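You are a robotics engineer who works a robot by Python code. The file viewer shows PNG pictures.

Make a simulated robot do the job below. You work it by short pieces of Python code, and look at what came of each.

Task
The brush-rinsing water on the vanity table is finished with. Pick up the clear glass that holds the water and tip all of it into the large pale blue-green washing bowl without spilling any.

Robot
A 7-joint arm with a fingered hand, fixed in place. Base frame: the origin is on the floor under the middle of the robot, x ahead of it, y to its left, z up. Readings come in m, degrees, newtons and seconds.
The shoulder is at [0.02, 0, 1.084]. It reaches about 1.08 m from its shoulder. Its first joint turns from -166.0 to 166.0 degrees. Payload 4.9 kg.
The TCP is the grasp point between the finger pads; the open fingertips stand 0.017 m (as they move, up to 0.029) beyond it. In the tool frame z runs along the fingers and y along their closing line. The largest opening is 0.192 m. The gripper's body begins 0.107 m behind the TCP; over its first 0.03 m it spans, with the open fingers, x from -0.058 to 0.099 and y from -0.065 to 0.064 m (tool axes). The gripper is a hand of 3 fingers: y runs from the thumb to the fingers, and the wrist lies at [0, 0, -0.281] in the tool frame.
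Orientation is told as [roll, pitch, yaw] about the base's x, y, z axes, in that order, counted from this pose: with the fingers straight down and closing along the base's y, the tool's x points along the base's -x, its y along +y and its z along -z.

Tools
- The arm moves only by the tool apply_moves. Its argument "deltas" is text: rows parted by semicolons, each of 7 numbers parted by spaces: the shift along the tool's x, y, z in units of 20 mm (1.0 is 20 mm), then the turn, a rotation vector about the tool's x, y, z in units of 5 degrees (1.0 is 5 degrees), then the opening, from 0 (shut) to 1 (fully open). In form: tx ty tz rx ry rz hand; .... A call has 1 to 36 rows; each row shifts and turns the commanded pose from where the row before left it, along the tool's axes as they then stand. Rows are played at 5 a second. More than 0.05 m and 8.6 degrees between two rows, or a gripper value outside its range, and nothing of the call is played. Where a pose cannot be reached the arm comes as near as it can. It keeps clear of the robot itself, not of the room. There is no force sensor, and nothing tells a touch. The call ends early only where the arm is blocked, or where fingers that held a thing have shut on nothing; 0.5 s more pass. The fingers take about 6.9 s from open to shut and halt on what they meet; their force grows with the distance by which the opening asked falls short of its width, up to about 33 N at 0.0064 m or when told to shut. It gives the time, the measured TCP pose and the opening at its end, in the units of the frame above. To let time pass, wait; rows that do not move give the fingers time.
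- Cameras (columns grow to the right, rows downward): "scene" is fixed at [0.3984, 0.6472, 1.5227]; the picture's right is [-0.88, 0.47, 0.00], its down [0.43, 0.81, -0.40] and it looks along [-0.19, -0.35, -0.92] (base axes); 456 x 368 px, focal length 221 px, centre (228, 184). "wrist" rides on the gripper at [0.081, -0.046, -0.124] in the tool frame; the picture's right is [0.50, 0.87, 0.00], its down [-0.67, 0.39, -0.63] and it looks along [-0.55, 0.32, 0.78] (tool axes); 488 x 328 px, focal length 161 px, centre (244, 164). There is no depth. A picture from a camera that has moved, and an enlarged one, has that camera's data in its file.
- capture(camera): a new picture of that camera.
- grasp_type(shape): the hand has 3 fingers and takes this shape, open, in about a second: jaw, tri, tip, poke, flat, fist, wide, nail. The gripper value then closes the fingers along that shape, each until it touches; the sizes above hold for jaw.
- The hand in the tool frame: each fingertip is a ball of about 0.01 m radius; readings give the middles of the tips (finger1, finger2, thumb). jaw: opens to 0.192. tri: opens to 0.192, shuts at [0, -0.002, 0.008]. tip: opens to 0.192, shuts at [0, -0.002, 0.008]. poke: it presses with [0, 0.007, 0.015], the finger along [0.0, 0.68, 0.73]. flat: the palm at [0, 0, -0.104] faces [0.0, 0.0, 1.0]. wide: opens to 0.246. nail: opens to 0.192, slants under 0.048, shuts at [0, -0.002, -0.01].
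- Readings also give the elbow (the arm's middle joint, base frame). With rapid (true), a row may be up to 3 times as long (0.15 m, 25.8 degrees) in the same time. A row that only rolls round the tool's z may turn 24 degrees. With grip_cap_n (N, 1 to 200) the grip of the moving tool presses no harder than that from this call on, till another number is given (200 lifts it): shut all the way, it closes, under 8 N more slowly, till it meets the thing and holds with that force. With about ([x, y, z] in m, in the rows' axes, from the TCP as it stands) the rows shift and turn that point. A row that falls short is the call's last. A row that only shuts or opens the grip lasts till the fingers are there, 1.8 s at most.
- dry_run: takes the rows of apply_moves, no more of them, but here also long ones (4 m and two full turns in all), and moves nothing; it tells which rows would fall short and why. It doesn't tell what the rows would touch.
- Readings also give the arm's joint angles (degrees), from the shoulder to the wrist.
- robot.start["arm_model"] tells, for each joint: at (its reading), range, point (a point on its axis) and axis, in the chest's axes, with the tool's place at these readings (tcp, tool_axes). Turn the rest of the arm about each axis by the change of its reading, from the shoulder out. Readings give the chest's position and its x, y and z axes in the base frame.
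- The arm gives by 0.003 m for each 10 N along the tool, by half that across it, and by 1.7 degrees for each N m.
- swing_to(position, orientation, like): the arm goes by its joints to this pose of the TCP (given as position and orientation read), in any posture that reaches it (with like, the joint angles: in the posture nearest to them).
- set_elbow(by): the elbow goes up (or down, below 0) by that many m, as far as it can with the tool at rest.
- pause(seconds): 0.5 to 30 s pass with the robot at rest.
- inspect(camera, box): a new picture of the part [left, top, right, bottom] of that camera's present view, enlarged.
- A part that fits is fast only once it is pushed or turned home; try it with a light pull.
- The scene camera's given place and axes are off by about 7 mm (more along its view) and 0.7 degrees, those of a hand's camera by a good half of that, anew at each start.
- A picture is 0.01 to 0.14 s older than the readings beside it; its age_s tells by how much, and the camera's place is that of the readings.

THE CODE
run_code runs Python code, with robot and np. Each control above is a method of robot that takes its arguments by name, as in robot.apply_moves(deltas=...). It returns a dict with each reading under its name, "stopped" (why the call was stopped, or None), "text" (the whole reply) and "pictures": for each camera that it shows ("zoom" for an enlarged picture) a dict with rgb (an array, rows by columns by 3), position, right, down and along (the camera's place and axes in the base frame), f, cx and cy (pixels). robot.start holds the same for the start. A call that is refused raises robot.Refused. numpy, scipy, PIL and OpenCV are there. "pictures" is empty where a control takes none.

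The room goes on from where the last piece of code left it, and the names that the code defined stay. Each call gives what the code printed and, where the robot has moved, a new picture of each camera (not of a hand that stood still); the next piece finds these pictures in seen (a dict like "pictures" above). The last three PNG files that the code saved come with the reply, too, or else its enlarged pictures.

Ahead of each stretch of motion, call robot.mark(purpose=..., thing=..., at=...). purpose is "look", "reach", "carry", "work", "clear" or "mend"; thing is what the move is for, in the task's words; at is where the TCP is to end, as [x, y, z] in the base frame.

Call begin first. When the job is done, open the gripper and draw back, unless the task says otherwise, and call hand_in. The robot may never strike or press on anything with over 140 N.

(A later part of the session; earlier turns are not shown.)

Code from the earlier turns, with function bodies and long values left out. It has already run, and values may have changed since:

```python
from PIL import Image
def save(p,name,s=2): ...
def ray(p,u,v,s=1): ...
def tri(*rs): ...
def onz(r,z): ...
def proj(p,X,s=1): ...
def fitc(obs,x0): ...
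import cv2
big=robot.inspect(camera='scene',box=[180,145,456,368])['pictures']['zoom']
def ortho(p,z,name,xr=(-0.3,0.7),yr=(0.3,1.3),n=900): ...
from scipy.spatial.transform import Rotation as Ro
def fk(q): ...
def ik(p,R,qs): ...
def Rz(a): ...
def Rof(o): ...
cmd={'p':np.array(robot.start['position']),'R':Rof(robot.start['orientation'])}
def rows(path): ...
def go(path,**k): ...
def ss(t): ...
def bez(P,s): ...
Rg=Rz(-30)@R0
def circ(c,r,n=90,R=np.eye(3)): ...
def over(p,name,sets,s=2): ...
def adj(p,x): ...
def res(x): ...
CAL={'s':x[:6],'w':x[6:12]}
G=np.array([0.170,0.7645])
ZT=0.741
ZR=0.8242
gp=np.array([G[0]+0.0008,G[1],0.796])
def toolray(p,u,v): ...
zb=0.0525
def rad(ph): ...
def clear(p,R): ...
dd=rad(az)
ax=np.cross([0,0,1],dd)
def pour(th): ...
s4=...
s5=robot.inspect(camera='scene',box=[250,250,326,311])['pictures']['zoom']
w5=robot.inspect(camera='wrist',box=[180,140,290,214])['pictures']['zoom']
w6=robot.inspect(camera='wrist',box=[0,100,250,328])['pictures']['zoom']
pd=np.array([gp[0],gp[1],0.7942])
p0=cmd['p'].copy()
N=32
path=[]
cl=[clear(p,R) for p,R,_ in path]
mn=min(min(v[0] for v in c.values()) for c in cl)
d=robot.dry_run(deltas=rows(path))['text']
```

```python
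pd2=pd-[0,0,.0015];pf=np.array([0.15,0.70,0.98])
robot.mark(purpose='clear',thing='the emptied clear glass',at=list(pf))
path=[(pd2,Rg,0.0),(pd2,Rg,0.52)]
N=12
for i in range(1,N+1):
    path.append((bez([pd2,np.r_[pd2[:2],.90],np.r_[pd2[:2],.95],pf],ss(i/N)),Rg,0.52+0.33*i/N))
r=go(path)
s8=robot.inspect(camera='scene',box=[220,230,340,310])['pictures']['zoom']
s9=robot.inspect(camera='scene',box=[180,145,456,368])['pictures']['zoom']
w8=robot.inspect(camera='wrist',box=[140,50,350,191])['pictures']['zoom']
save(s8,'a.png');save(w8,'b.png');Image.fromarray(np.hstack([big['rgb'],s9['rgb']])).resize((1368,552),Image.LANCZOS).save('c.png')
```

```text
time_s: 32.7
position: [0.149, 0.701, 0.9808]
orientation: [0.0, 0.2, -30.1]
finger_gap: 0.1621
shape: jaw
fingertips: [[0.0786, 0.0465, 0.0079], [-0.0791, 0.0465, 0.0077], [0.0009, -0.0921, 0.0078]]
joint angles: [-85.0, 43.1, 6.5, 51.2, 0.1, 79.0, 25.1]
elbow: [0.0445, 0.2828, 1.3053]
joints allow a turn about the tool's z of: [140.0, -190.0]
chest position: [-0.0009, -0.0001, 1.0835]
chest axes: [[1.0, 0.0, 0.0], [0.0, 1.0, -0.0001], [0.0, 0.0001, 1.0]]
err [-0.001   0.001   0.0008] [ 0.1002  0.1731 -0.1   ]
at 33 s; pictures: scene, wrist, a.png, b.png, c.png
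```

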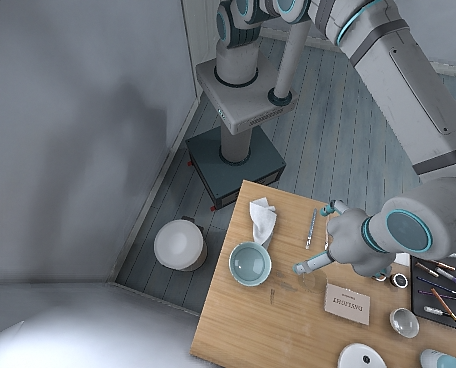

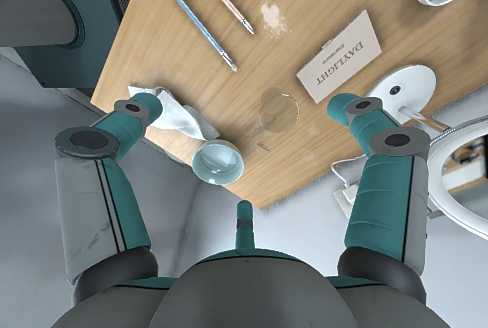

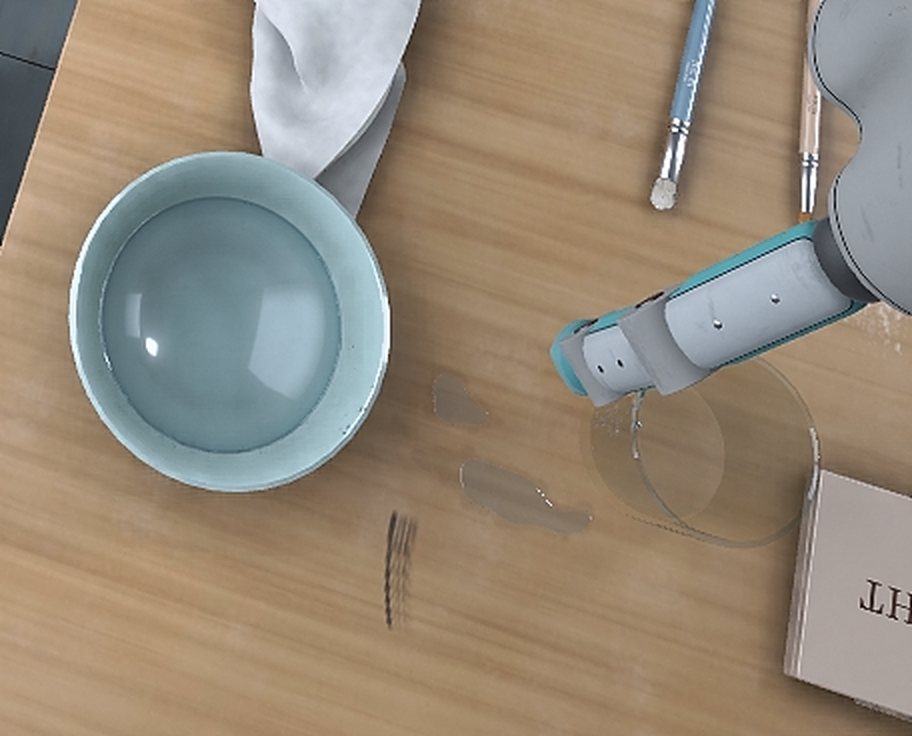

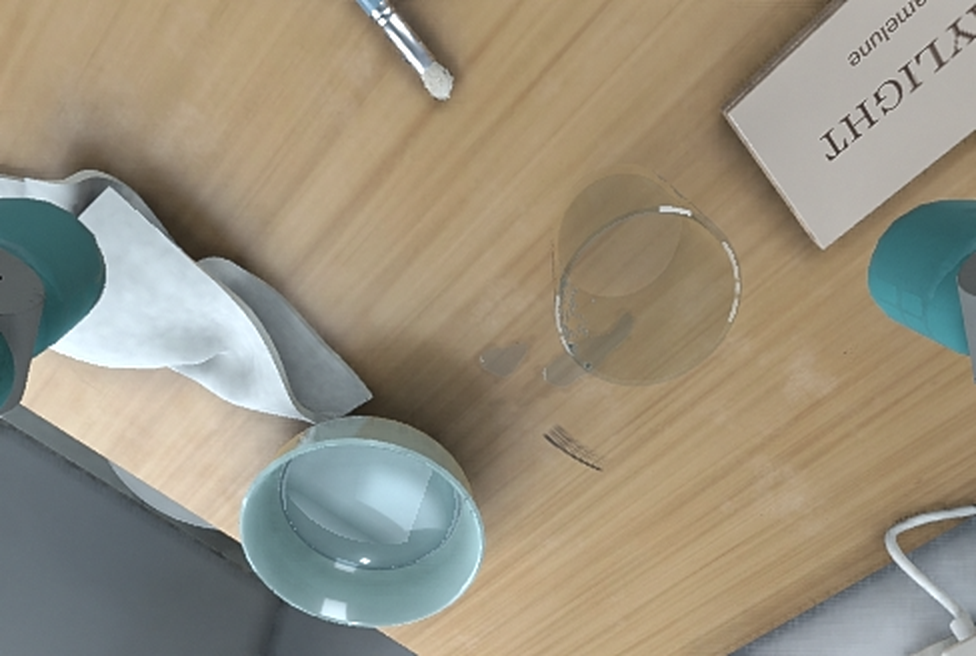

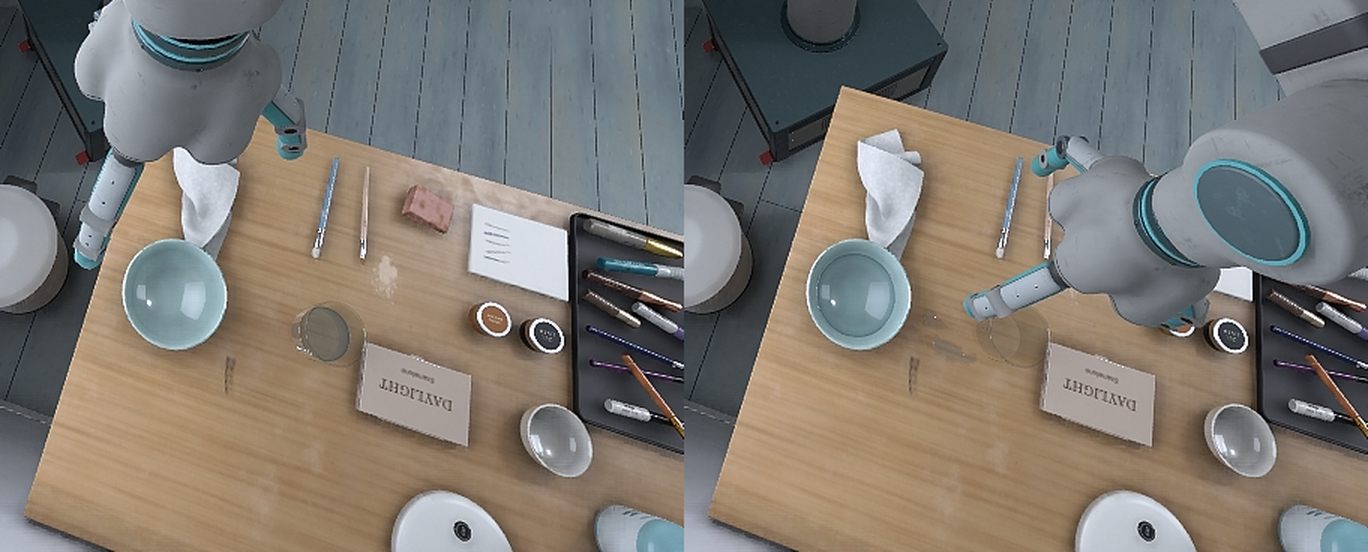

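Request:
hand_in()

```text
Handed in.
```

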